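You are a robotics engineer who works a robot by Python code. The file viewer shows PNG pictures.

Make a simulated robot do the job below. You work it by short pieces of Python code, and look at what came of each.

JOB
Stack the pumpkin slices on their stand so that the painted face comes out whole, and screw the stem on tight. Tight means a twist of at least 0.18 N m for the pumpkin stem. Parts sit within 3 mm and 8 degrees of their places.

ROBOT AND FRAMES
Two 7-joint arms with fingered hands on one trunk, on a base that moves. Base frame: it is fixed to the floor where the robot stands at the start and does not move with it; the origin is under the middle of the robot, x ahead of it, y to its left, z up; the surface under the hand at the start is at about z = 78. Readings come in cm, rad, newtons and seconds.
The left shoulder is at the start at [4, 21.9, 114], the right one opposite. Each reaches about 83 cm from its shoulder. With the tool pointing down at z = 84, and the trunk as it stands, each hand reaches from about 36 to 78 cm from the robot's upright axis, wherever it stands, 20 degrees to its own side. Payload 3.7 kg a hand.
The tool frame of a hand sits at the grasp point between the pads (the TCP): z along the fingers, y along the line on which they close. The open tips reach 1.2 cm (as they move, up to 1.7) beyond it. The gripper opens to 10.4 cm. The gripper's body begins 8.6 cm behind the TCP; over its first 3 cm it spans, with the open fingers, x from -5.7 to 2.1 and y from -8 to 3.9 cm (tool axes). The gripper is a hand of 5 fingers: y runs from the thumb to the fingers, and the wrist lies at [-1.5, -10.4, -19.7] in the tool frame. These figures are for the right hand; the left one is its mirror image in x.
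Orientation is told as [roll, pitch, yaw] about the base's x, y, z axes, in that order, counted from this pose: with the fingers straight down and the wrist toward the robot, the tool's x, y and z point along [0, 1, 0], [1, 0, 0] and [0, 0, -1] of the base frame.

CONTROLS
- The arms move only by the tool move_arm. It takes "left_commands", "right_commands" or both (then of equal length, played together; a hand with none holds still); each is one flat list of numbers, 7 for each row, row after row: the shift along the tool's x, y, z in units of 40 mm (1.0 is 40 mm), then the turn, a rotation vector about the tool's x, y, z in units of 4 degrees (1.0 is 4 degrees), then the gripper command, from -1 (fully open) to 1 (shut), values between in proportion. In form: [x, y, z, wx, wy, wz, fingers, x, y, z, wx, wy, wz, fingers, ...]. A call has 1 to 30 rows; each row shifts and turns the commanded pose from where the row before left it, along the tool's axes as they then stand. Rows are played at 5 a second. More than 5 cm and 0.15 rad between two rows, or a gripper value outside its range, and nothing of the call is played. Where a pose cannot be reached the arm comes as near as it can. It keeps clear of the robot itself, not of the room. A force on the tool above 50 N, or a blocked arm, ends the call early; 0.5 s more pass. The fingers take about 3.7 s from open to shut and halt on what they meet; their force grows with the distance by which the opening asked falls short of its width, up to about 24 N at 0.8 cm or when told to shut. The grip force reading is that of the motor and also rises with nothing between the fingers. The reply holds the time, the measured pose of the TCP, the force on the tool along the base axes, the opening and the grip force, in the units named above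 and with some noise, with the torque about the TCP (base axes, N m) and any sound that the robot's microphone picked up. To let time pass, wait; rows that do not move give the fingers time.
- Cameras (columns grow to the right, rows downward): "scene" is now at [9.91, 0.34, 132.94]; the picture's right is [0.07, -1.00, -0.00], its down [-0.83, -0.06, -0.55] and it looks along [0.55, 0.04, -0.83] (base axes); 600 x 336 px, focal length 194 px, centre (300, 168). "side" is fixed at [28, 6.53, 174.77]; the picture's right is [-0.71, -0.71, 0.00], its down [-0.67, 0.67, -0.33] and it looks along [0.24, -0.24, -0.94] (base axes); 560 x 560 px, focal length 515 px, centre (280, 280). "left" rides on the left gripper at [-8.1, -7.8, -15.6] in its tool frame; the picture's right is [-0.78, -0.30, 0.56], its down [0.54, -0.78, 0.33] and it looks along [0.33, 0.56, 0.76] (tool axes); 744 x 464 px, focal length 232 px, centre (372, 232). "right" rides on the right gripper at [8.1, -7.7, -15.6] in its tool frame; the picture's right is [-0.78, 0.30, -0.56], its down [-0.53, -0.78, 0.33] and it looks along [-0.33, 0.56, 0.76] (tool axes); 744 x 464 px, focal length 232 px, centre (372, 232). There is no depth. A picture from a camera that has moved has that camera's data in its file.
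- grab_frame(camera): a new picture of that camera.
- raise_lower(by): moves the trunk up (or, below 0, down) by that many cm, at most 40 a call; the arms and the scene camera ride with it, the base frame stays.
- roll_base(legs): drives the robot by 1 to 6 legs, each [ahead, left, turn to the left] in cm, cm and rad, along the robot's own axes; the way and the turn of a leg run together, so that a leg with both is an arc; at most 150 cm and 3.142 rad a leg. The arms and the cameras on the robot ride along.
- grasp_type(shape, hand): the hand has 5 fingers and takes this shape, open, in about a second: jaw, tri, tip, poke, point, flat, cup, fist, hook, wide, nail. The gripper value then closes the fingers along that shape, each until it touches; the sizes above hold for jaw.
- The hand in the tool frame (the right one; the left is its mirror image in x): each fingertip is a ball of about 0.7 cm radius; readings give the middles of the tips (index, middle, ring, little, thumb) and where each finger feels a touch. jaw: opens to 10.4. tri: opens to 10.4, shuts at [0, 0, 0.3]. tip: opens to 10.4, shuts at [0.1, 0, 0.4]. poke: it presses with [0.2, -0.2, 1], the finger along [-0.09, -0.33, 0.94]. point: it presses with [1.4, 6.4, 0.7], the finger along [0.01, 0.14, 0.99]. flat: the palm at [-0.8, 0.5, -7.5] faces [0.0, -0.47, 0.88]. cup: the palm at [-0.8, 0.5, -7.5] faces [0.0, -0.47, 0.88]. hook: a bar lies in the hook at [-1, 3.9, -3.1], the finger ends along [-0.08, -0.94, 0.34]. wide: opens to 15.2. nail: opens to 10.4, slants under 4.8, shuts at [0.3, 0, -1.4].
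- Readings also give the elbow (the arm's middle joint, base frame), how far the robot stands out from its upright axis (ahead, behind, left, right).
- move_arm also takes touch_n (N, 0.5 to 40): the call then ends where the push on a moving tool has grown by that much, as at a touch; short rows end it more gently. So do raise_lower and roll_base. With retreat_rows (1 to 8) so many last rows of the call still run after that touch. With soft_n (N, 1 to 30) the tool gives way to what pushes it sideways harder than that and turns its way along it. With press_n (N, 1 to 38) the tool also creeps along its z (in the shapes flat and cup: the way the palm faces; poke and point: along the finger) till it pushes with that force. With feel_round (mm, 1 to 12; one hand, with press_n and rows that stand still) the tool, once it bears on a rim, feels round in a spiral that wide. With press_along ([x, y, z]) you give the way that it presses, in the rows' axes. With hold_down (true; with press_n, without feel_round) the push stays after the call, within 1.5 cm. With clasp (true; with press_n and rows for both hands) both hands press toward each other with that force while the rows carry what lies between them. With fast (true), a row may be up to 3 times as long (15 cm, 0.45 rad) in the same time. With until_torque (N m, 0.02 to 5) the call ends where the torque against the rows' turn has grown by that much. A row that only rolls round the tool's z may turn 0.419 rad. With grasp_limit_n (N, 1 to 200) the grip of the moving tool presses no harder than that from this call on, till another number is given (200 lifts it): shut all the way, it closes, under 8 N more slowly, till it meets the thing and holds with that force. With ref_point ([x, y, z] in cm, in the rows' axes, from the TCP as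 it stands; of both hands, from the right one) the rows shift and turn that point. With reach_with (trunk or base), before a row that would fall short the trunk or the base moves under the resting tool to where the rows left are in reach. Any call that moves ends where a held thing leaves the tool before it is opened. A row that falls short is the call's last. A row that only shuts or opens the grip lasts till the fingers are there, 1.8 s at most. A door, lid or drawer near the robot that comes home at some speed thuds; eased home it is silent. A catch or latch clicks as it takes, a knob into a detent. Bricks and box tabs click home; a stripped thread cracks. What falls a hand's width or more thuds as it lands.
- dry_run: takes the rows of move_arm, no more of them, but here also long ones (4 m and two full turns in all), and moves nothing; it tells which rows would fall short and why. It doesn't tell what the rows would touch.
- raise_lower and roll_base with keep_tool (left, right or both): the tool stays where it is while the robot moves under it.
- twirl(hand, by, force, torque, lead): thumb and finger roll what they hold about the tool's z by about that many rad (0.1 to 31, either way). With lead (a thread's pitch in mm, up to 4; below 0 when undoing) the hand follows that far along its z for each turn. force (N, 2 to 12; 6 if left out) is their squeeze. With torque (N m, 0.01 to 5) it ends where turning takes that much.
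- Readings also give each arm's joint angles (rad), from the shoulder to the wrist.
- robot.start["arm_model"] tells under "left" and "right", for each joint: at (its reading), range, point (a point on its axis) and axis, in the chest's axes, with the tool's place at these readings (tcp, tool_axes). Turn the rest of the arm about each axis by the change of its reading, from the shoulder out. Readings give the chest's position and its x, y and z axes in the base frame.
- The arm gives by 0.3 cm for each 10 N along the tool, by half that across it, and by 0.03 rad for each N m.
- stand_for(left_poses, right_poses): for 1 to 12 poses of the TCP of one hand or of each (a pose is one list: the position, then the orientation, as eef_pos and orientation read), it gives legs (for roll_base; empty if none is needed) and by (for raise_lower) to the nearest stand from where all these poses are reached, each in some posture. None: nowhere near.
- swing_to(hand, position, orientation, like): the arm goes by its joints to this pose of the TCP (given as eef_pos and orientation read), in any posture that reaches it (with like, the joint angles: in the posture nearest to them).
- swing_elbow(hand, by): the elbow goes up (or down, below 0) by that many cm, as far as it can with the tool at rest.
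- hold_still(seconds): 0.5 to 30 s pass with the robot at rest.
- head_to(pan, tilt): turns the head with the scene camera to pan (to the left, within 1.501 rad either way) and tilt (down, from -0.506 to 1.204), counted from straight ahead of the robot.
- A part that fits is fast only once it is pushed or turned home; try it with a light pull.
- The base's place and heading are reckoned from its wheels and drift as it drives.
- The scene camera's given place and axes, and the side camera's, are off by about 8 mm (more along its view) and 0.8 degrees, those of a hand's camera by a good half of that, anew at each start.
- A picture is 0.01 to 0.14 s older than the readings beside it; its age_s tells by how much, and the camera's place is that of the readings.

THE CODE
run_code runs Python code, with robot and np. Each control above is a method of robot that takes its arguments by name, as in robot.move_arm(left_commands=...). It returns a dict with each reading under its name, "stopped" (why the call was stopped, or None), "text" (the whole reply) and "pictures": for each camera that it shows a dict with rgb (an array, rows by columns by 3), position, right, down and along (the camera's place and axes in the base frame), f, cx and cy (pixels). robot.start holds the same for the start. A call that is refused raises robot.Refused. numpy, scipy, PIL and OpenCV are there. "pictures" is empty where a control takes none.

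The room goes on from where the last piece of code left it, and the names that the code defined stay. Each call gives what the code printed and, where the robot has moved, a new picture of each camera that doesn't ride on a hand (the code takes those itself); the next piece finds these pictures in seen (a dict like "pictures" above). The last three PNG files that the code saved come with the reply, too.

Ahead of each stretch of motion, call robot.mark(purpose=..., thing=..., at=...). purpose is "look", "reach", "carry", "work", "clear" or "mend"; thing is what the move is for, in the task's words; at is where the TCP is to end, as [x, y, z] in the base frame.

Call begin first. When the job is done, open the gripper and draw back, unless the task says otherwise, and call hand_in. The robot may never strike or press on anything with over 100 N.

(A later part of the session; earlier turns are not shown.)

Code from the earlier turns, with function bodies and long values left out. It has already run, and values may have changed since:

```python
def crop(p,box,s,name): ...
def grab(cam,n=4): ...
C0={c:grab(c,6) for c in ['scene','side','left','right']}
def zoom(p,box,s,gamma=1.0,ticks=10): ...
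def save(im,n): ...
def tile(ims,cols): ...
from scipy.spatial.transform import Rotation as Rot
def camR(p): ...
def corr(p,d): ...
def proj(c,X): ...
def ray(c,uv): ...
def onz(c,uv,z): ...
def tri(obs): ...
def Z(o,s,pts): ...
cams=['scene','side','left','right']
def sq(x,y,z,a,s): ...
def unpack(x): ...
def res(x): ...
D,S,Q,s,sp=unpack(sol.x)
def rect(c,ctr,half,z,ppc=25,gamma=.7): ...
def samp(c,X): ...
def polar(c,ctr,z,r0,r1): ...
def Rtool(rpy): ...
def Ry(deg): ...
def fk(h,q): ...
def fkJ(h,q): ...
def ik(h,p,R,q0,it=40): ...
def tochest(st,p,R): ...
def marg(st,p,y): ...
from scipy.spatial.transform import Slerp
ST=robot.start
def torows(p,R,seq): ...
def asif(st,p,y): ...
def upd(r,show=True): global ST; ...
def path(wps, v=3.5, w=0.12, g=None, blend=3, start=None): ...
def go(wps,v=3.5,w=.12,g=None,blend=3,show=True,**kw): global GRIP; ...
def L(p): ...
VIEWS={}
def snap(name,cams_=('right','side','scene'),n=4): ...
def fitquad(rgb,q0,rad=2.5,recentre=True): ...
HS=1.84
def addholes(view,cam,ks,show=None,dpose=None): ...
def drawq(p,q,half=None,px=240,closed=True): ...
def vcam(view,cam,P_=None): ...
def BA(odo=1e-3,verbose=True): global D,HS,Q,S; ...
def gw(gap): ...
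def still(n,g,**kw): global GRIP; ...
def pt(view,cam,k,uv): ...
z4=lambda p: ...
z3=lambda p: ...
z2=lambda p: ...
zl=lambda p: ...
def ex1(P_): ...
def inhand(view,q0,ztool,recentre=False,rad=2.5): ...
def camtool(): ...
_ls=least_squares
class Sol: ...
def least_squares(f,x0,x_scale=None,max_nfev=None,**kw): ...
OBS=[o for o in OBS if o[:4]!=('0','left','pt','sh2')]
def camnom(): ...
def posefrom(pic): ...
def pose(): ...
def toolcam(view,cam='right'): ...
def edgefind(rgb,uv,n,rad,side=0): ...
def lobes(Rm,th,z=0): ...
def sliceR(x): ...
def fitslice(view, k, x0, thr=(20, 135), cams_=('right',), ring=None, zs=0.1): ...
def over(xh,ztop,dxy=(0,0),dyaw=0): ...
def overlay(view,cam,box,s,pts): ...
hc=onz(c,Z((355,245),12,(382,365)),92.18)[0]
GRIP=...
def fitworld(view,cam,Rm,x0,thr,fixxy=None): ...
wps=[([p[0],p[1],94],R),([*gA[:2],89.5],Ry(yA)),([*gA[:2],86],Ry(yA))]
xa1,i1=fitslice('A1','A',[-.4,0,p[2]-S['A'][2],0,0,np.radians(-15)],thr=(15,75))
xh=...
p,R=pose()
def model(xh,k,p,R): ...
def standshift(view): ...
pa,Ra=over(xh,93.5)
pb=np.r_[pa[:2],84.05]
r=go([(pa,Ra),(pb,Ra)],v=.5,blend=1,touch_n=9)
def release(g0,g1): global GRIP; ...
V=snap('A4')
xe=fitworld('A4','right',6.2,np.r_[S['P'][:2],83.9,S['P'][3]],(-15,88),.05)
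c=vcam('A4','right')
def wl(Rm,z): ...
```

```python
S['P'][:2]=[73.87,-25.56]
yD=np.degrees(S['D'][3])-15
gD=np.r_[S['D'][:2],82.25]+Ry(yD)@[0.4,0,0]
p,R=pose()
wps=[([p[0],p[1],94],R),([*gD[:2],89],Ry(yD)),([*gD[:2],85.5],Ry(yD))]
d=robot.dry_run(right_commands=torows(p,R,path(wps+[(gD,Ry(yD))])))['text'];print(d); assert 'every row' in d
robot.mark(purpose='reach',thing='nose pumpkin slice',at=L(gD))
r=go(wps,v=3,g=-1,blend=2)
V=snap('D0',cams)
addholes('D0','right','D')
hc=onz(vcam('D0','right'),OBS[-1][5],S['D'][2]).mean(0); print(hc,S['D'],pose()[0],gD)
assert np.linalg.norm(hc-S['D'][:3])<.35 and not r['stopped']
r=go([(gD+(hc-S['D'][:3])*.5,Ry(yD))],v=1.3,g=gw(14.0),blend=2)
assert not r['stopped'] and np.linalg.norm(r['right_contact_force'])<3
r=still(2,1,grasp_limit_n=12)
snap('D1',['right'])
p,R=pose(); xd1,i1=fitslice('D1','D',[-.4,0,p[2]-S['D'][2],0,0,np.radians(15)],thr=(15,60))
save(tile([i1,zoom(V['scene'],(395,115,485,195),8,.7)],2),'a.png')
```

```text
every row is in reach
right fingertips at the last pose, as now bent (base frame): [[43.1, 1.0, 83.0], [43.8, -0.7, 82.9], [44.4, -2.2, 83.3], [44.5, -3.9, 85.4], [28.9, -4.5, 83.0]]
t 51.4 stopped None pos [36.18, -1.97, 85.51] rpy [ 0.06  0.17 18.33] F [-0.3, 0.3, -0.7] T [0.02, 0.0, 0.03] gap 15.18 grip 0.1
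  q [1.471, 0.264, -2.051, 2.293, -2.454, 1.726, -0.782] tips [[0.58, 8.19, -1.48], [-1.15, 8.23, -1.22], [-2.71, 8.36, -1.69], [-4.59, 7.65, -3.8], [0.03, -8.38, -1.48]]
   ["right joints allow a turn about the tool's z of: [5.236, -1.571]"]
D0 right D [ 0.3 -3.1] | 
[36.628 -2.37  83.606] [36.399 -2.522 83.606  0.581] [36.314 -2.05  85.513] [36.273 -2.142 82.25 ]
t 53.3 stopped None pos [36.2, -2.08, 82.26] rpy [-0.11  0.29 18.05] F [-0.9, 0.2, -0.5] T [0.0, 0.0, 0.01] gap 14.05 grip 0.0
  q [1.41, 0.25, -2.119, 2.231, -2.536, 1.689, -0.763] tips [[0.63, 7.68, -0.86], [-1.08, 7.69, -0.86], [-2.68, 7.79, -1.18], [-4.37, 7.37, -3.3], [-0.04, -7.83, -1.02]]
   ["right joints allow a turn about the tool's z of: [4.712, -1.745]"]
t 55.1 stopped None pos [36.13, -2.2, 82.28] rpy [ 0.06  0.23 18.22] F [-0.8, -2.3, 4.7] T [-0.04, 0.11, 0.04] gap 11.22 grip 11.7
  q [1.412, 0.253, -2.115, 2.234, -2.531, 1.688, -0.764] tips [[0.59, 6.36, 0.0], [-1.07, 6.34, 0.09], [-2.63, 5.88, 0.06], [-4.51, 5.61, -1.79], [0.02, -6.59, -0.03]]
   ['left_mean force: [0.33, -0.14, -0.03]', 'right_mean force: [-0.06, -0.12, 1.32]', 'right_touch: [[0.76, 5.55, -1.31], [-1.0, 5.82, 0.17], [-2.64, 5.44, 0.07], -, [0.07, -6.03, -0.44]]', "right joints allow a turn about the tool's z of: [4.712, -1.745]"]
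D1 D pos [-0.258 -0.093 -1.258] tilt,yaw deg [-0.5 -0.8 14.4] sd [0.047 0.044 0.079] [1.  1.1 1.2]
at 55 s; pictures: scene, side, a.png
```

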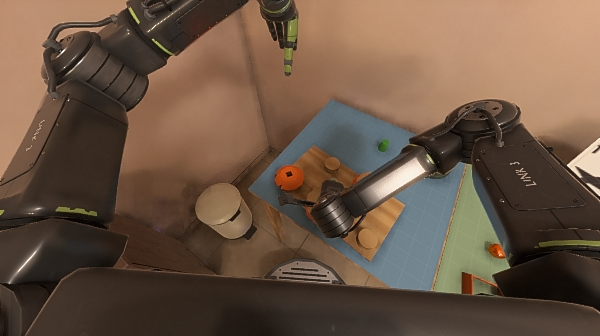

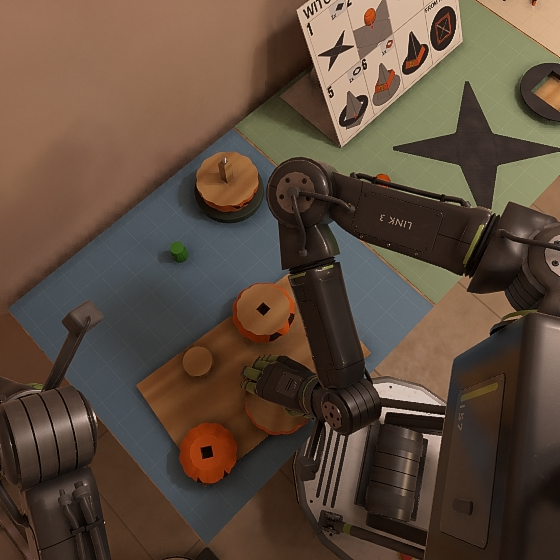

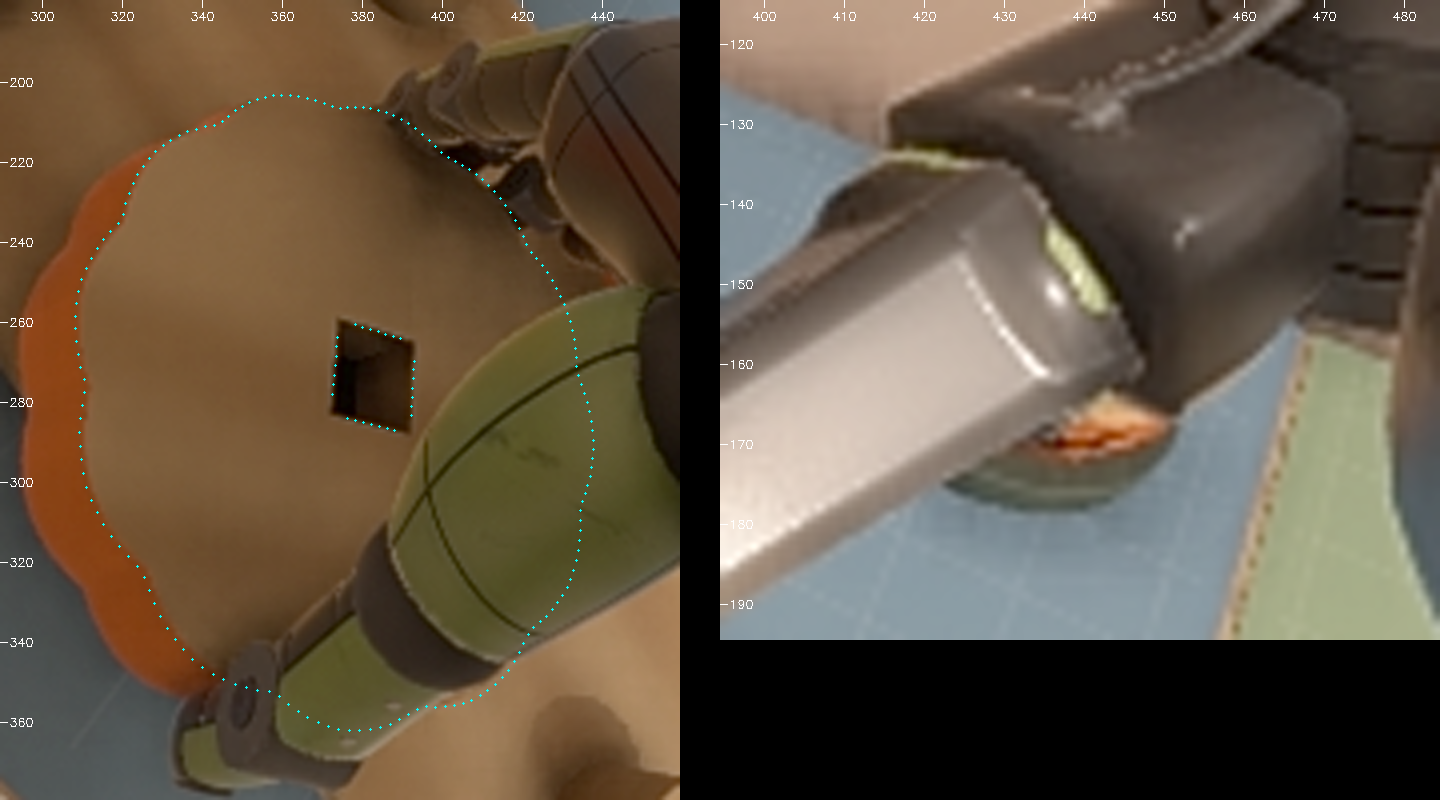

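```python
def carry(xh,name,zend,v=2.3,up=4.5):
    p,R=pose(); pt_,Rt_=over(xh,94.5)
    robot.mark(purpose='carry',thing=name,at=L(over(xh,zend)[0]))
    mid=p+(pt_-p)*.55; mid[2]=94.0
    return go([(p+[0,0,up],R),(mid,Slerp([0,1],Rot.from_matrix([R,Rt_]))(.6).as_matrix()),(pt_,Rt_)],v=v,w=.08)
xh=xd1.copy(); xh[3:5]=0
print(standshift('D0'))
r=carry(xh,'nose pumpkin slice',86)
V=snap('D2')
xh,i2=fitslice('D2','D',xd1,thr=(15,60))
p,R=pose(); x0_=xh.copy();x0_[3:5]=0; print(p,over(x0_,94.5)[0])
save(tile([i1,i2,overlay('D2','scene',(405,105,490,185),8,model(x0_,'D',p,R)),overlay('D2','side',(180,105,270,205),7.5,model(x0_,'D',p,R))],2),'b.png')
```

```text
[0.008 0.027]
t 60.9 stopped None pos [74.03, -25.49, 93.08] rpy [  0.23  -0.34 -10.94] F [0.2, -0.5, -0.6] T [0.0, 0.02, 0.02] gap 11.38 grip 12.2
  q [1.778, 1.133, -2.044, 1.674, -2.196, 1.129, -1.656] tips [[0.63, 6.1, 0.1], [-1.2, 6.26, 0.18], [-2.76, 5.74, 0.04], [-4.51, 5.61, -1.79], [-0.01, -6.61, -0.17]]
   ['right_touch: [[0.65, 5.56, -0.06], [-0.93, 5.71, 0.29], [-2.6, 5.05, 0.21], -, [-0.08, -6.1, -0.14]]', "right joints allow a turn about the tool's z of: [1.92, -0.873]"]
D2 D pos [ 0.186 -0.843 -2.369] tilt,yaw deg [ 6.9 -5.5 15.2] sd [0.1   0.101 0.204] [0.8 1.9 1.1]
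[ 74.15  -25.505  93.02 ] [ 74.659 -25.911  92.131]
at 61 s; pictures: scene, side, b.png
```

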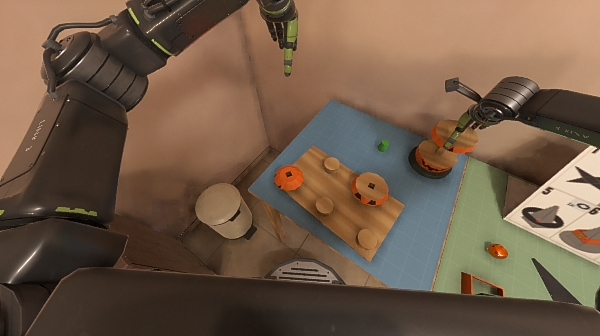

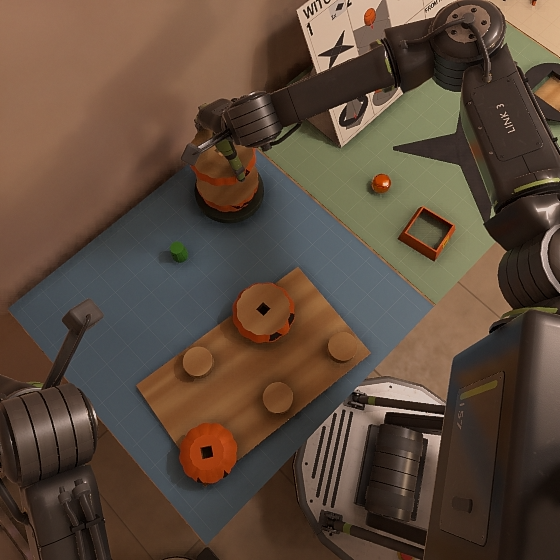

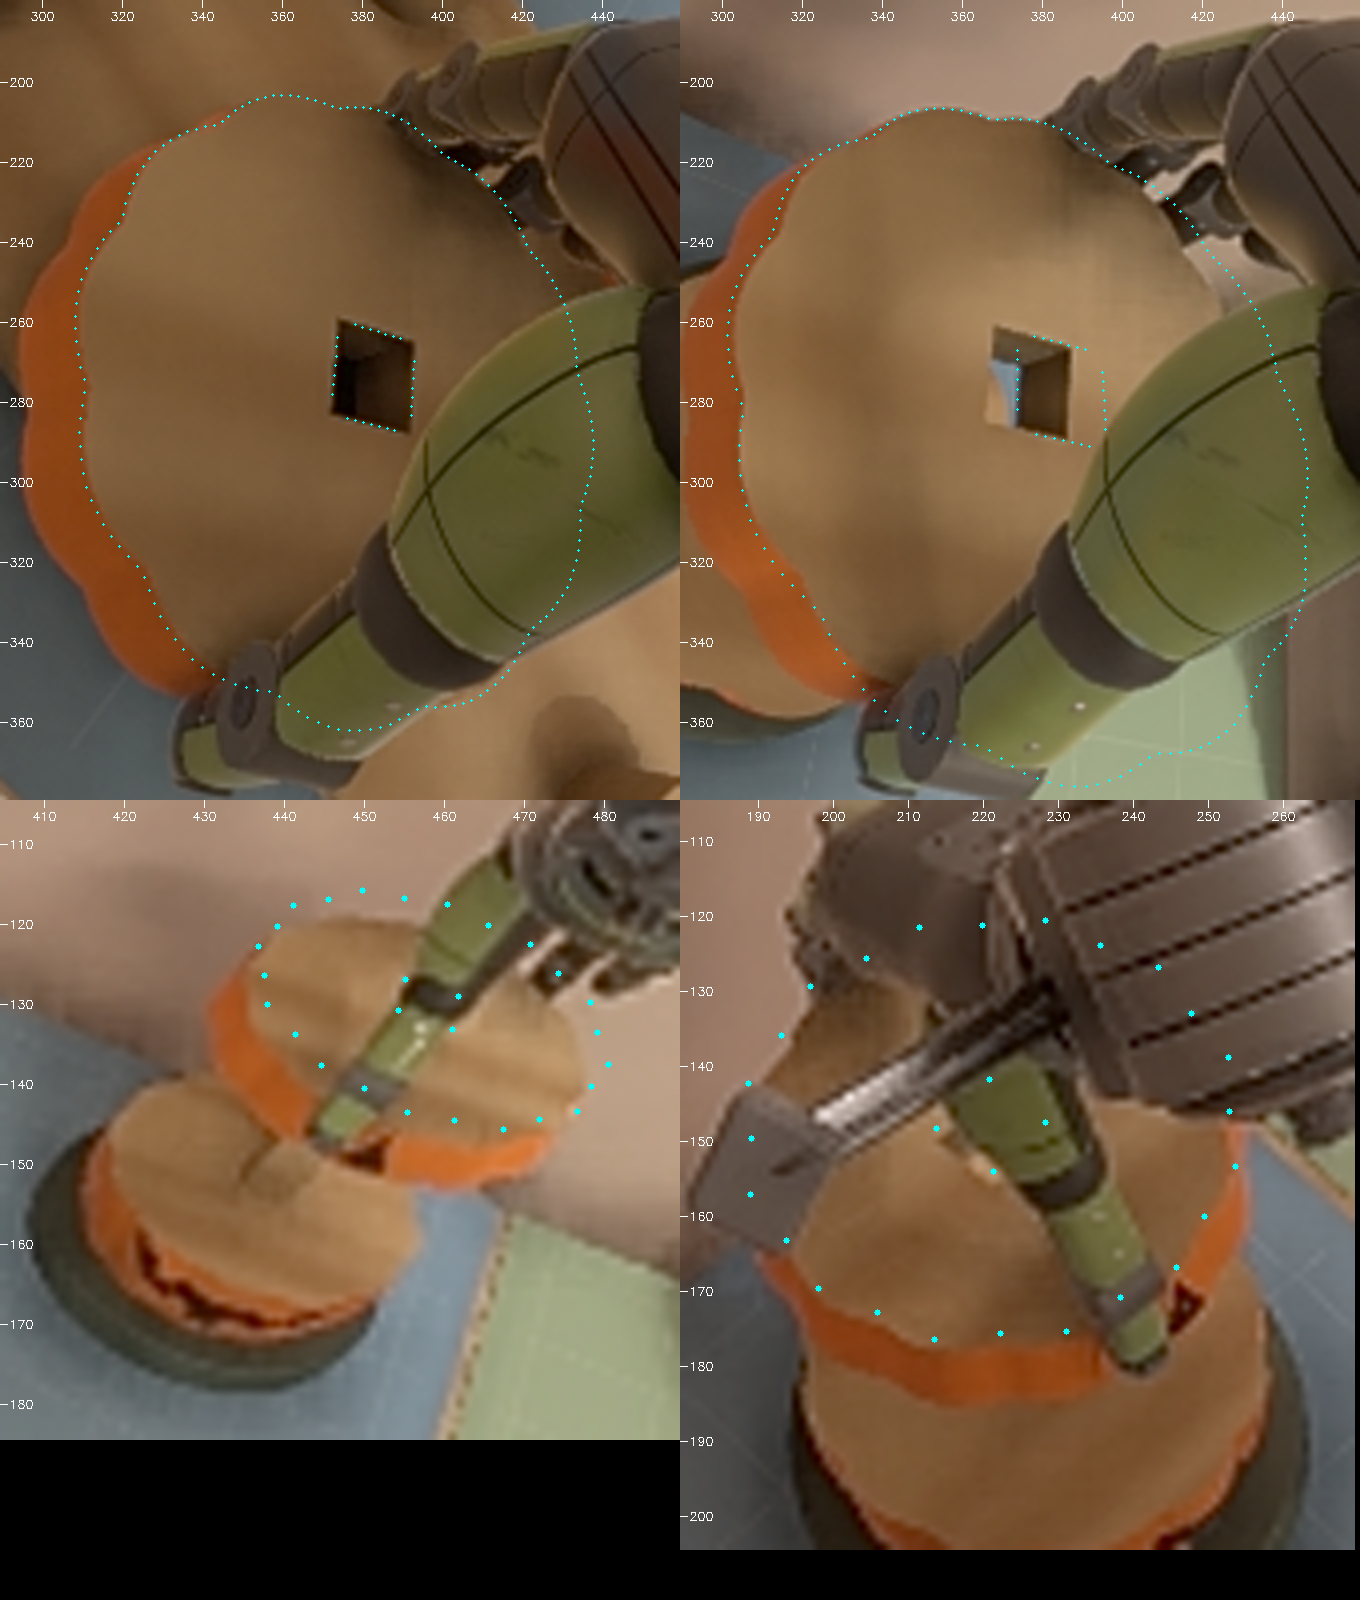

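```python
xh,i2=fitslice('D2','D',[-.2,-.15,-.7,0,0,np.radians(14.5)],thr=(15,60),zs=.4)
xh_,i3=fitslice('D2','D',xh,thr=(15,165),zs=.4)
_,i4=fitslice('D1','D',xd1,thr=(15,165),zs=.4)
p,R=pose(); x0_=xh.copy();x0_[3:5]=0; print(p,over(x0_,94.5)[0])
save(tile([i2,i3,overlay('D2','scene',(405,105,490,185),8,model(x0_,'D',p,R)),overlay('D2','side',(180,105,270,205),7.5,model(x0_,'D',p,R))],2),'b.png')
```

```text
D2 D pos [-0.039 -0.249 -0.836] tilt,yaw deg [ 0.3 -2.9 14.2] sd [0.057 0.054 0.103] [0.9 1.1 0.8]
D2 D pos [-0.15  -0.158 -0.661] tilt,yaw deg [-0.1 -1.  15. ] sd [0.018 0.029 0.049] [0.5 0.4 0.3]
D1 D pos [-0.314 -0.034 -1.163] tilt,yaw deg [-0.4  0.1 15. ] sd [0.017 0.029 0.045] [0.5 0.4 0.3]
[ 74.15  -25.505  93.02 ] [ 74.122 -25.567  93.664]
at 61 s; pictures: b.png
```

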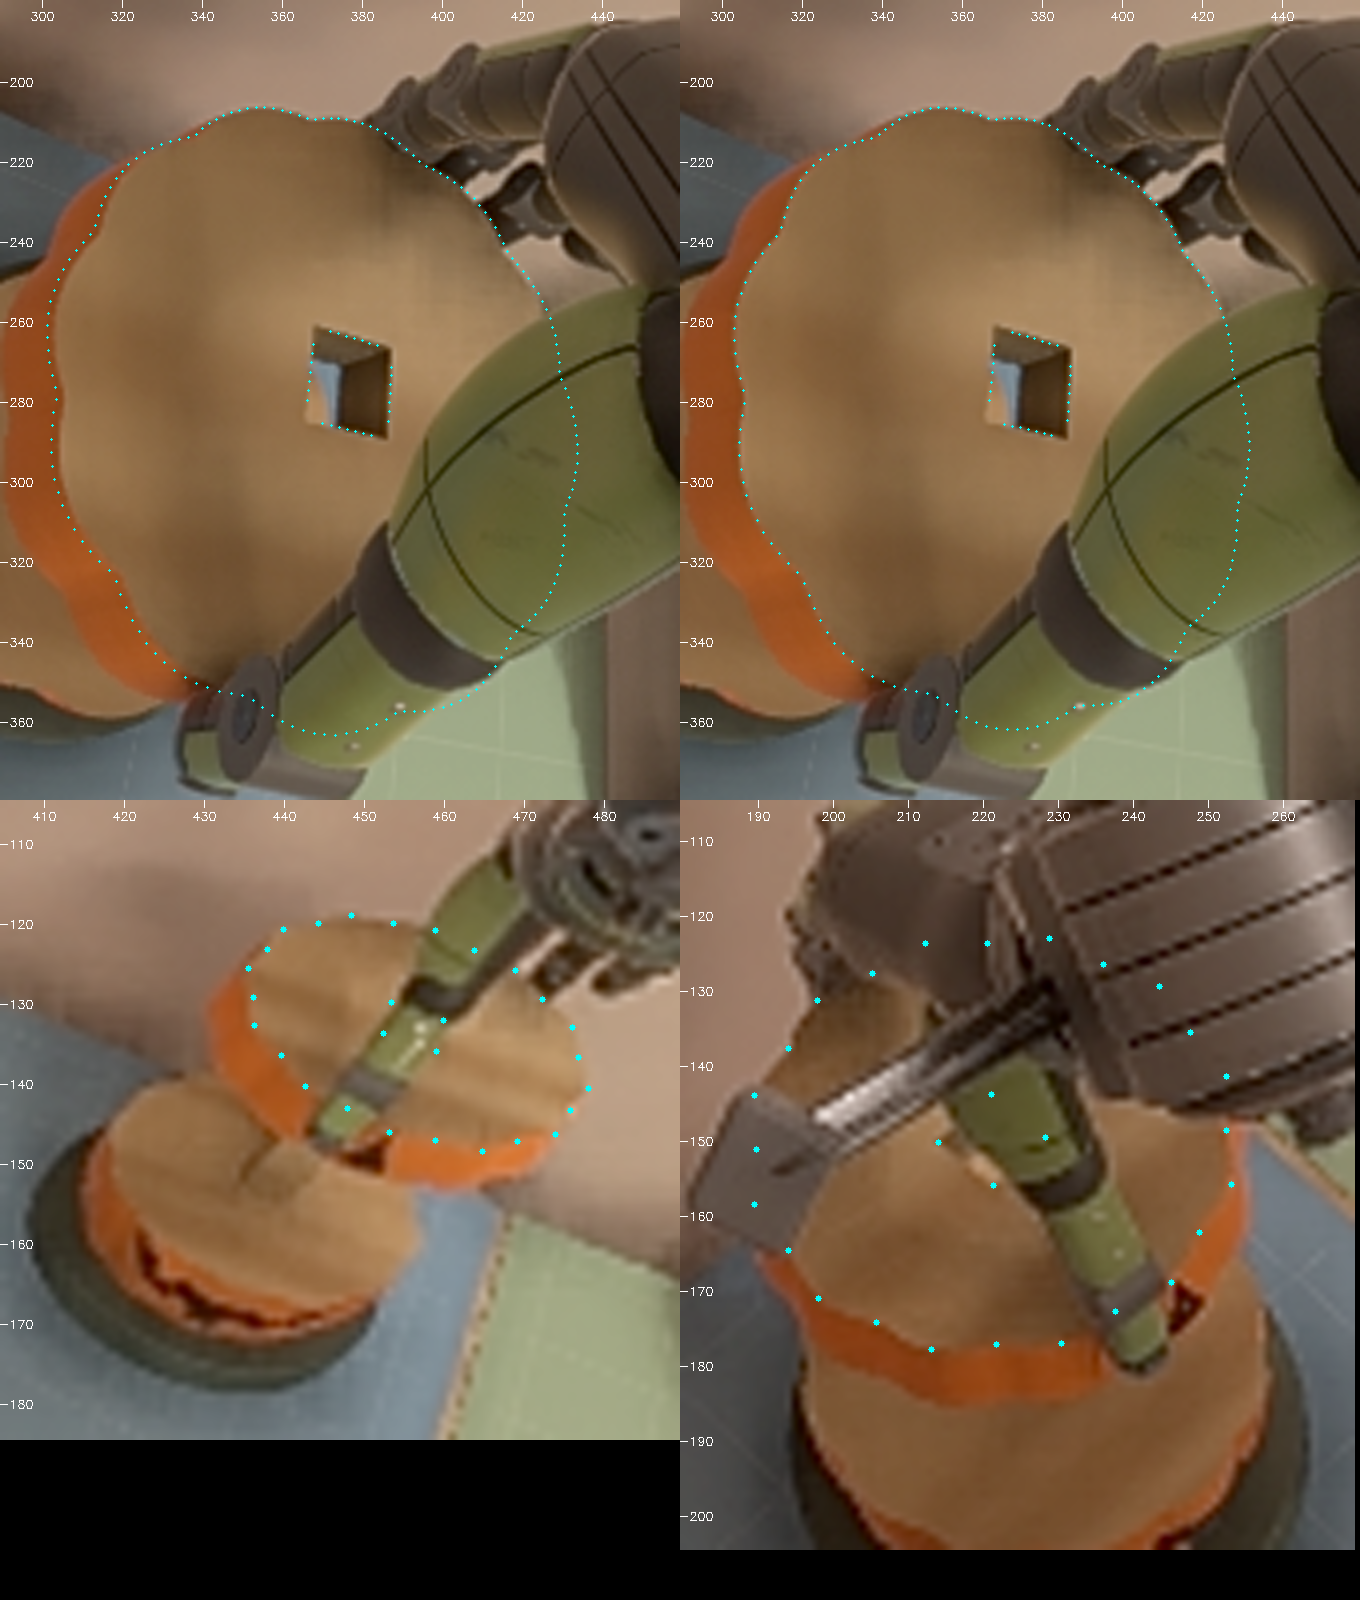

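```python
xh=xh_.copy(); xh[:3]+=[.02,-.02,-.04]
pa,Ra=over(xh,93.3); pb=over(xh,86.1)[0]
r=go([(pa,Ra),(pb,Ra)],v=.5,blend=1,touch_n=9)
print(pose()[0],pb); V=snap('D3')
x3,i3=fitslice('D3','D',xh,thr=(15,165),zs=.4)
p,R=pose();print('top',p+R@x3[:3])
save(tile([i3,overlay('D3','scene',(395,115,485,195),8,wl(5.86,86)[::2])],2),'a.png')
```

```text
t 64.5 stopped None pos [73.89, -25.52, 85.54] rpy [  0.86   0.29 -11.57] F [1.0, -3.3, -0.2] T [0.0, 0.03, -0.02] gap 11.57 grip 11.8
  q [1.63, 1.073, -2.1, 1.595, -2.292, 0.986, -1.511] tips [[0.63, 6.1, 0.1], [-1.15, 6.16, 0.2], [-2.76, 5.74, 0.04], [-4.51, 5.61, -1.79], [-0.01, -6.61, -0.17]]
   ['right_touch: [[0.49, 5.7, 0.21], [-1.02, 5.61, 0.32], [-2.63, 5.19, 0.21], -, [-0.04, -6.12, -0.14]]', "right joints allow a turn about the tool's z of: [1.745, -0.698]"]
[ 73.863 -25.496  85.604] [ 74.071 -25.455  85.401]
D3 D pos [-0.205 -0.086 -0.515] tilt,yaw deg [-0.2 -1.1 15.5] sd [0.017 0.03  0.056] [0.5 0.6 0.3]
top [ 73.74  -25.687  86.116]
at 65 s; pictures: scene, side, a.png
```

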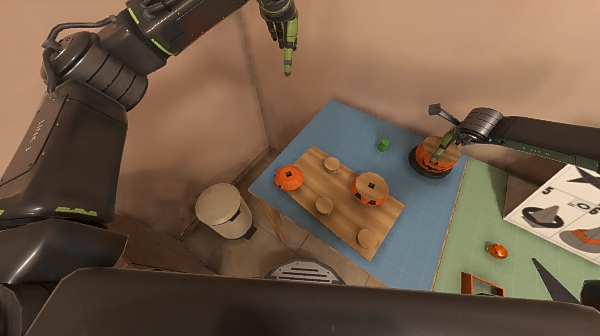

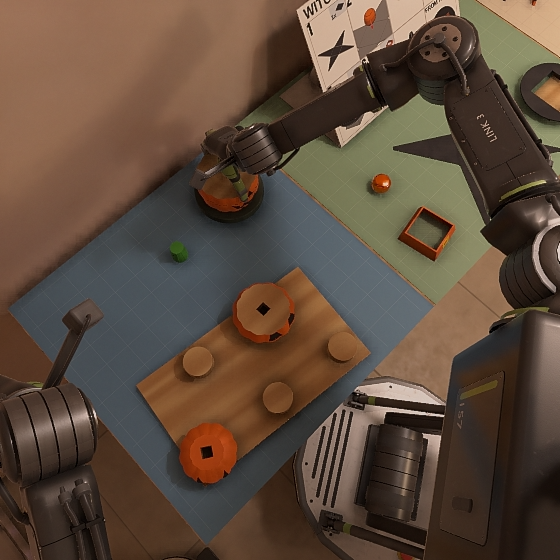

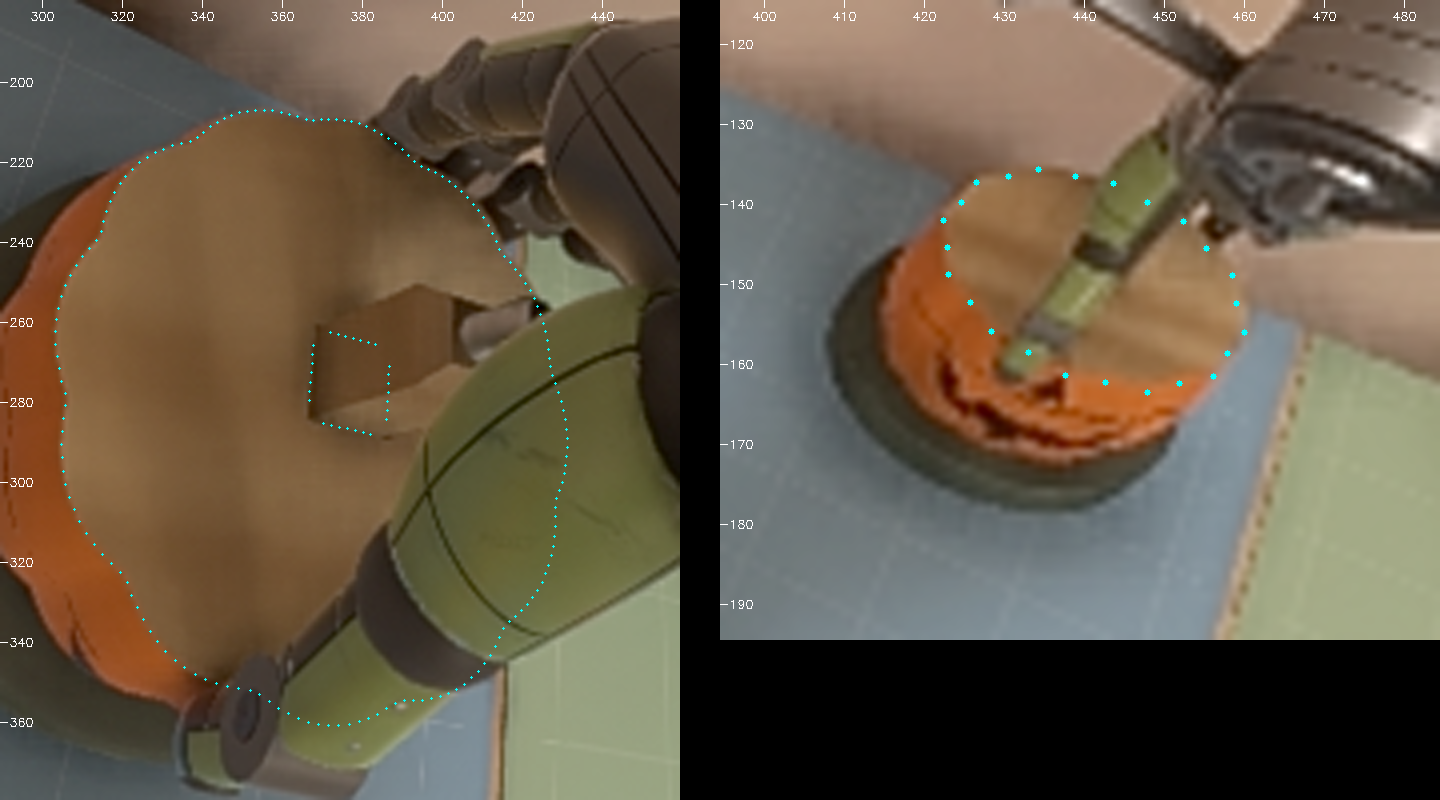

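```python
p,R=pose()
robot.mark(purpose='clear',thing='nose pumpkin slice',at=L([p[0],p[1],94]))
still(1,gw(14))
V=snap('D4'); xe=fitworld('D4','right',5.86,np.r_[S['P'][:2],86,S['P'][3]],(-15,150),.1); print(standshift('D4'))
assert abs(xe[2]-86)<.3 and ST['right_finger_gap']>13
yB=np.degrees(S['B'][3])-15
gB=np.r_[S['B'][:2],81.05]+Ry(yB)@[0.5,0,0]
p,R=pose()
wps=[([p[0],p[1],94],R),([*(p[:2]*.55+gB[:2]*.45),93],R),([*gB[:2],88],Ry(yB)),([*gB[:2],85],Ry(yB))]
d=robot.dry_run(right_commands=torows(p,R,path(wps+[(gB,Ry(yB))])))['text'];print(d); assert 'every row' in d
robot.mark(purpose='reach',thing='eye pumpkin slice',at=L(gB))
r=go(wps,v=3,blend=2)
V=snap('B0',cams)
addholes('B0','right','B')
hc=onz(vcam('B0','right'),OBS[-1][5],S['B'][2]).mean(0); print(hc,S['B'],pose()[0],gB)
assert np.linalg.norm(hc-S['B'][:3])<.35 and not r['stopped']
r=go([(gB+(hc-S['B'][:3])*.7,Ry(yB))],v=1.3,g=gw(13.6),blend=2)
assert not r['stopped'] and np.linalg.norm(r['right_contact_force'])<3
r=still(2,1,grasp_limit_n=9)
snap('B1',['right'])
p,R=pose(); xb1,i1=fitslice('B1','B',[-.5,0,p[2]-S['B'][2],0,0,np.radians(15)],thr=(15,160),zs=.3)
save(tile([i1,zoom(V['right'],(280,100,600,400),2.6,.7,50)],2),'a.png')
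```

```text
t 65.7 stopped None pos [73.88, -25.29, 85.57] rpy [  0.92   0.29 -11.46] F [-0.1, -0.6, 0.6] T [0.0, 0.01, 0.02] gap 14.07 grip 0.1
  q [1.632, 1.073, -2.098, 1.597, -2.292, 0.986, -1.511] tips [[0.61, 7.64, -0.88], [-1.09, 7.71, -0.72], [-2.68, 7.7, -1.07], [-4.44, 7.3, -3.2], [0.11, -7.83, -0.95]]
   ['left_mean force: [-0.06, -0.08, 0.13]', 'right_mean force: [0.54, -0.88, 0.0]', "right joints allow a turn about the tool's z of: [1.745, -0.698]"]
D4 right [ 73.933 -25.724  85.744] 4.0
[-0.016  0.011]
every row is in reach
right fingertips at the last pose, as now bent (base frame): [[57.0, -12.2, 82.0], [56.7, -13.8, 81.9], [56.4, -15.4, 82.2], [55.6, -17.0, 84.3], [41.8, -9.5, 82.1]]
t 69.9 stopped None pos [49.39, -11.19, 84.86] rpy [  0.17   0.11 -12.03] F [-0.1, -0.6, 0.7] T [0.0, 0.06, 0.01] gap 14.09 grip 0.0
  q [1.534, 0.656, -2.089, 2.199, -2.375, 1.642, -0.7] tips [[0.61, 7.64, -0.88], [-1.09, 7.71, -0.72], [-2.76, 7.76, -1.2], [-4.44, 7.3, -3.2], [0.11, -7.83, -0.95]]
   ["right joints allow a turn about the tool's z of: [4.538, -1.571]"]
B0 right B [-0.2 -0.7] | 
[ 49.431 -11.676  83.614] [ 49.374 -11.705  83.614   0.047] [ 49.503 -11.25   84.879] [ 49.48  -11.217  81.05 ]
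t 71.1 stopped None pos [49.49, -11.06, 81.27] rpy [ -0.23  -0.11 -12.43] F [0.2, -0.7, -0.2] T [0.0, 0.01, -0.04] gap 13.52 grip 0.0
  q [1.454, 0.616, -2.124, 2.119, -2.442, 1.611, -0.668] tips [[0.51, 7.44, -0.87], [-1.1, 7.52, -0.56], [-2.73, 7.51, -1.0], [-4.38, 7.21, -3.07], [-0.14, -7.39, -0.68]]
   ["right joints allow a turn about the tool's z of: [4.538, -1.571]"]
t 73.0 stopped None pos [49.53, -11.24, 81.27] rpy [ -0.11   0.   -12.43] F [0.5, 0.1, 1.5] T [0.05, 0.05, 0.0] gap 10.87 grip 8.9
  q [1.457, 0.621, -2.124, 2.121, -2.442, 1.607, -0.67] tips [[0.58, 6.13, 0.21], [-1.08, 5.83, 0.44], [-2.66, 5.6, -0.03], [-4.34, 5.16, -1.57], [-0.14, -6.41, -0.05]]
   ['left_mean force: [-0.07, -0.02, -0.05]', 'right_mean force: [-0.3, -0.12, 0.57]', 'right_touch: [[0.59, 5.5, -0.36], [-1.15, 5.58, -0.32], [-2.65, 5.18, -0.39], -, [0.11, -5.86, -0.2]]', "right joints allow a turn about the tool's z of: [4.538, -1.571]"]
B1 B pos [-0.57   0.053 -2.128] tilt,yaw deg [-1.6  0.3 15.5] sd [0.027 0.037 0.056] [0.5 0.5 0.4]
at 73 s; pictures: scene, side, a.png
```

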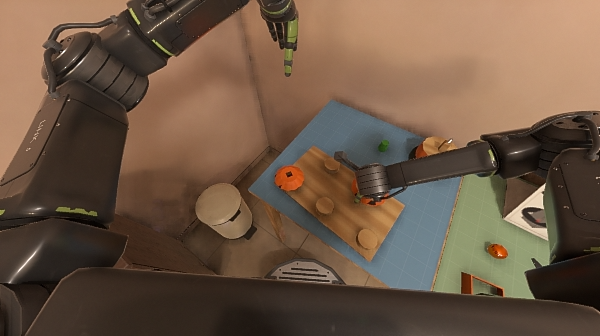

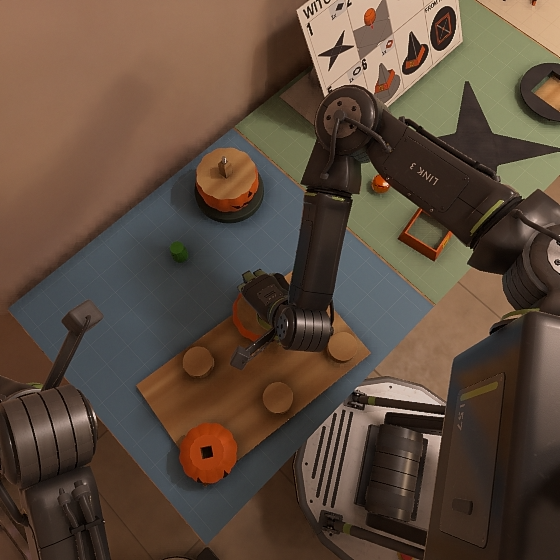

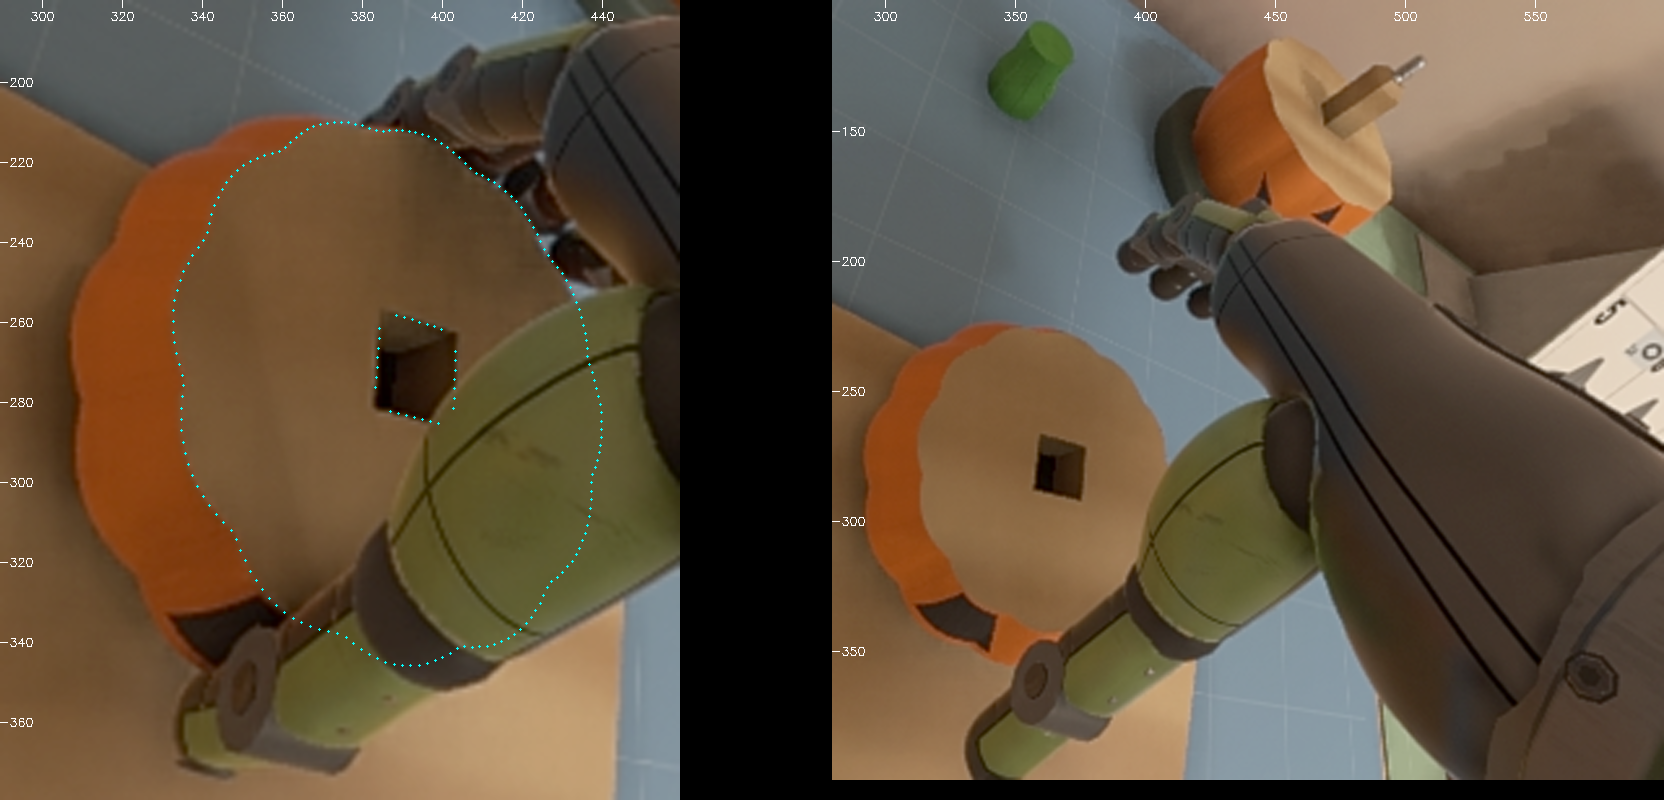

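```python
S['P'][:2]=[73.85,-25.64]
xh=xb1.copy(); xh[3:5]=0
robot.mark(purpose='carry',thing='eye pumpkin slice',at=L(over(xh,88.5)[0]))
p,R=pose()
r=go([(p+[0,0,2.5],R)],v=1.2,blend=2)
snap('B1b',['right']); xb2,i2=fitslice('B1b','B',xb1,thr=(15,160),zs=.3)
save(tile([i1,i2],2),'a.png')
assert abs(xb2[2]-xb1[2])<.25 and r['right_grasp_force']>6
r=carry(xh,'eye pumpkin slice',88.5,up=2.5)
V=snap('B2')
xh,i3=fitslice('B2','B',xb2,thr=(15,160),zs=.3)
p,R=pose(); print(p,over(xh,94.5)[0])
save(tile([i2,i3,overlay('B2','scene',(405,105,490,185),8,model(xh,'B',p,R)),overlay('B2','side',(180,105,270,205),7.5,model(xh,'B',p,R))],2),'a.png')
```

```text
t 74.4 stopped None pos [49.6, -11.16, 83.99] rpy [ -0.11  -0.11 -12.43] F [-0.2, -0.4, 1.7] T [0.01, 0.02, -0.01] gap 9.1 grip 8.7
  q [1.508, 0.637, -2.091, 2.169, -2.386, 1.644, -0.691] tips [[0.51, 5.12, 0.43], [-1.09, 5.18, 0.46], [-2.69, 5.29, 0.09], [-4.3, 4.92, -1.48], [-0.21, -5.1, 0.32]]
   ['right_touch: [[0.68, 4.51, 0.13], -, -, -, [-0.21, -4.92, 1.03]]', "right joints allow a turn about the tool's z of: [4.538, -1.571]"]
B1b B pos [-0.123 -0.229 -2.405] tilt,yaw deg [ 6.3 -8.4 18.4] sd [0.049 0.077 0.142] [1.1 1.1 1.3]
Traceback (most recent call last):
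  File "code38", line 9, in <module>
    assert abs(xb2[2]-xb1[2])<.25 and r['right_grasp_force']>6
           ^^^^^^^^^^^^^^^^^^^^^^^^^^^^^^^^^^^^^^^^^^^^^^^^^^^
AssertionError
at 74 s; pictures: scene, side, a.png
```

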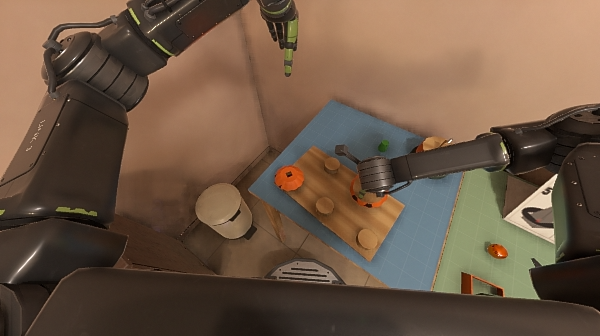

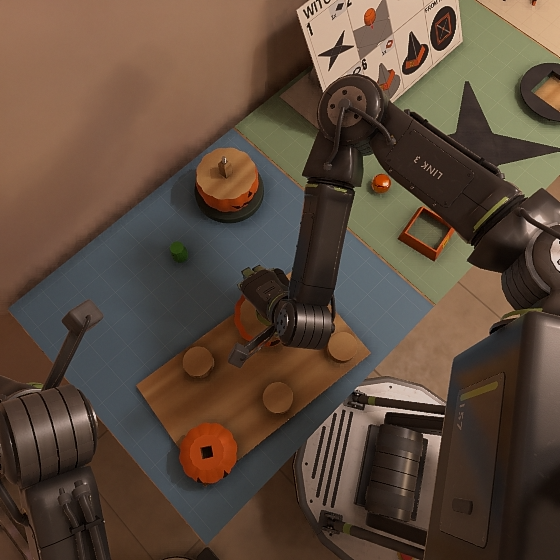

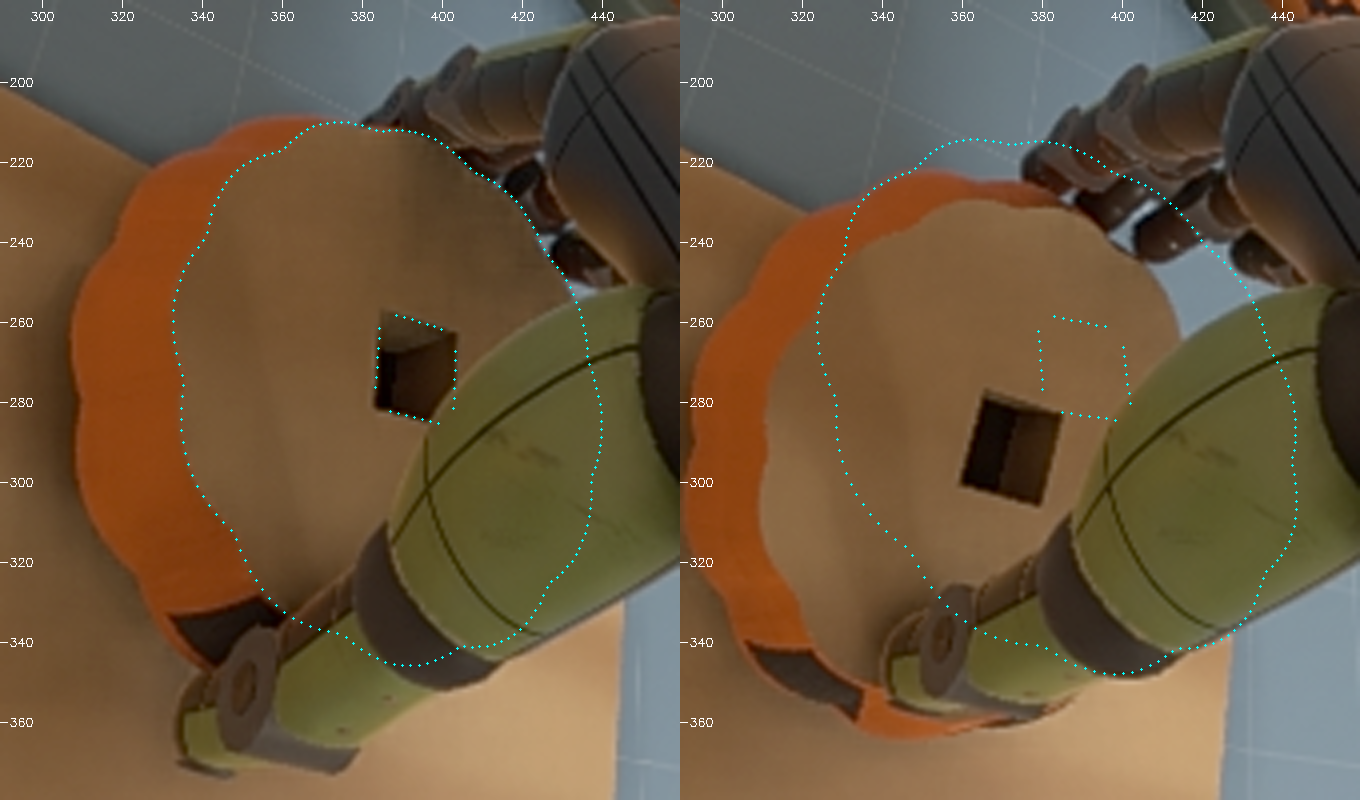

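```python
def pnp(view,q,x0):
    c=toolcam(view); M=sq(0,0,0,0,HS); pr=proj(c,M@sliceR(x0).T+x0[:3]); pr=pr-pr.mean(0)+q.mean(0); idx=[np.argmin(np.linalg.norm(pr-u,axis=1)) for u in q]
    return _ls(lambda x:np.r_[(proj(c,M[idx]@sliceR(x).T+x[:3])-q).ravel(),(x[2]-x0[2])/.2,(x[3:5]-x0[3:5])/.1],x0).x
xb=pnp('B1b',Z((290,180),4,[(307,388),(386,412),(362,506),(279,484)]),np.array([-.5,-.5,.2,-.15,0,.26])); print(xb)
xb,i2=fitslice('B1b','B',xb,thr=(-30,160),zs=.3)
p,R=pose(); print('top centre',p+R@xb[:3],'bottom centre',p+R@(xb[:3]+sliceR(xb)@[0,0,-2]),'normal',R@sliceR(xb)[:,2],S['B'])
V=snap('B1c')
print('riser E', onz(vcam('E3','right'),np.array([(651,830),(751,810),(705,890)])/2,81.62)-S['E'][:3])
save(tile([i2,zoom(V['scene'],(335,155,410,225),10,.7)],2),'a.png')
```

```text
[-0.665 -1.161  0.125 -0.225 -0.036  0.187]
B1b B pos [-0.579 -1.261 -0.001] tilt,yaw deg [-14.4  -0.4  11.3] sd [0.015 0.02  0.043] [0.5 0.6 0.3]
top centre [ 48.247 -11.346  83.961] bottom centre [ 48.732 -11.474  82.025] normal [-0.242  0.064  0.968] [ 49.374 -11.705  83.614   0.047]
riser E [[-0.935  2.436 -1.991]
 [ 0.814 -2.521 -1.991]
 [-2.433 -1.013 -1.991]]
at 74 s; pictures: a.png
```

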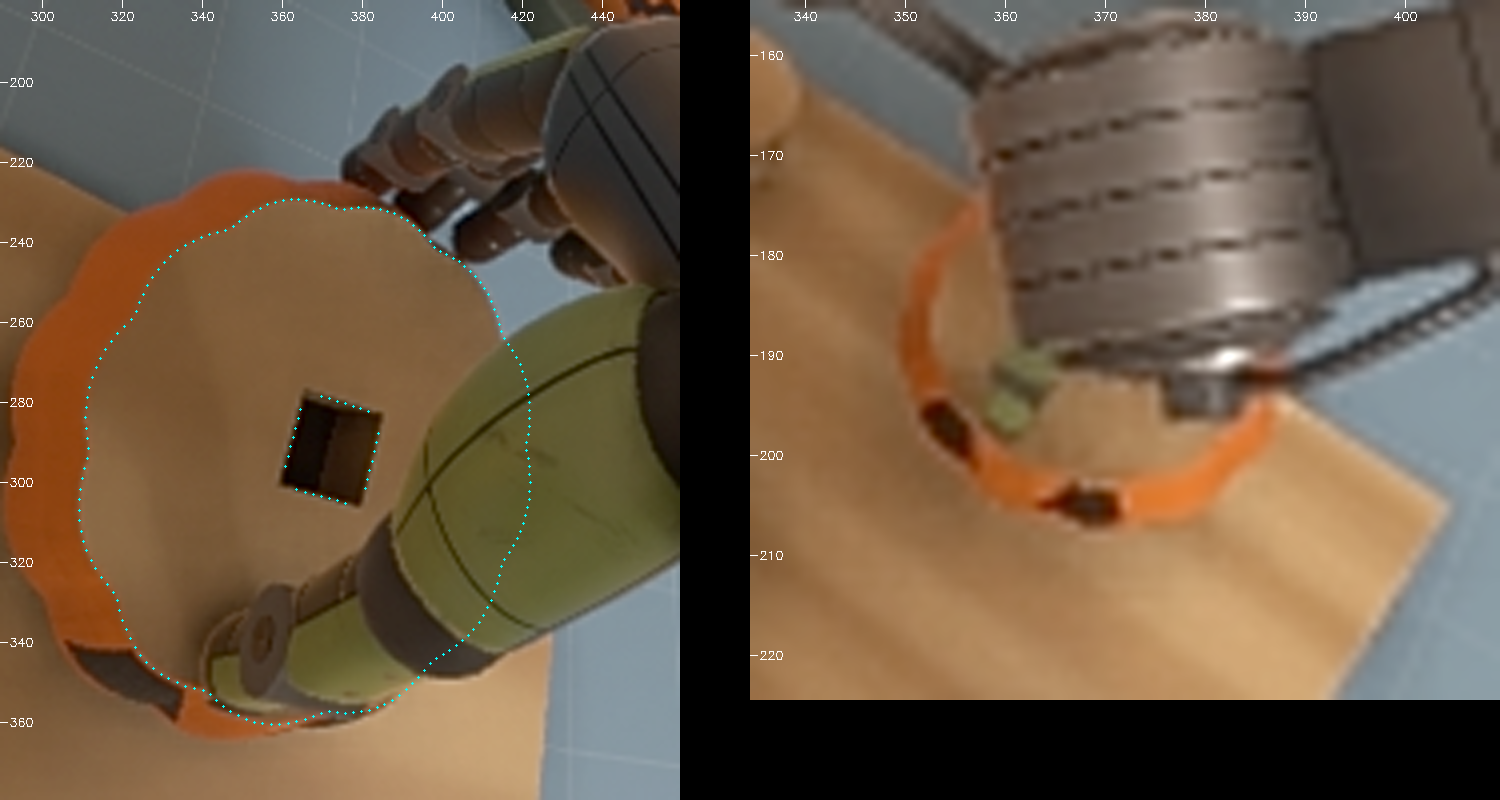

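```python
robot.mark(purpose='mend',thing='eye pumpkin slice',at=L([48.9,-11,80.65]))
rows=[]
for gp in (8.9,9.3,9.7,10.1,10.5,11,11.6,12.3,13,13.8): rows+=[0,0,0,0,0,0,gw(gp)]
GRIP=gw(13.8); upd(robot.move_arm(right_commands=rows))
V=snap('B1d'); p,R=pose()
c=vcam('B1d','right'); q=fitquad(c['rgb'],proj(c,sq(48.8,-11.5,83.6,0,HS))); X=onz(c,q,83.6); print(X.mean(0))
xb=fitworld('B1d','right',4.92,np.r_[X.mean(0),0],(-20,150),.3)
save(overlay('B1d','right',(270,180,460,390),4,lobes(4.92,np.radians(np.arange(0,360,7.5)))@Rot.from_euler('z',xb[3]).as_matrix().T+xb[:3]),'a.png')
```

```text
t 79.4 stopped None pos [49.47, -11.22, 83.75] rpy [ -0.11  -0.11 -12.43] F [-0.5, 0.7, 0.4] T [0.01, 0.03, -0.02] gap 13.7 grip 0.1
  q [1.504, 0.634, -2.093, 2.168, -2.388, 1.644, -0.688] tips [[0.55, 7.69, -0.76], [-1.06, 7.79, -0.69], [-2.74, 7.69, -0.98], [-4.24, 7.09, -2.96], [-0.06, -7.69, -0.77]]
   ['left_mean force: [0.1, 0.0, 0.01]', 'right_mean force: [-0.07, -0.02, 0.28]', "right joints allow a turn about the tool's z of: [4.538, -1.571]"]
[ 48.325 -11.723  83.6  ]
B1d right [ 48.759 -11.672  83.42 ] 19.1
at 79 s; pictures: scene, side, a.png
```

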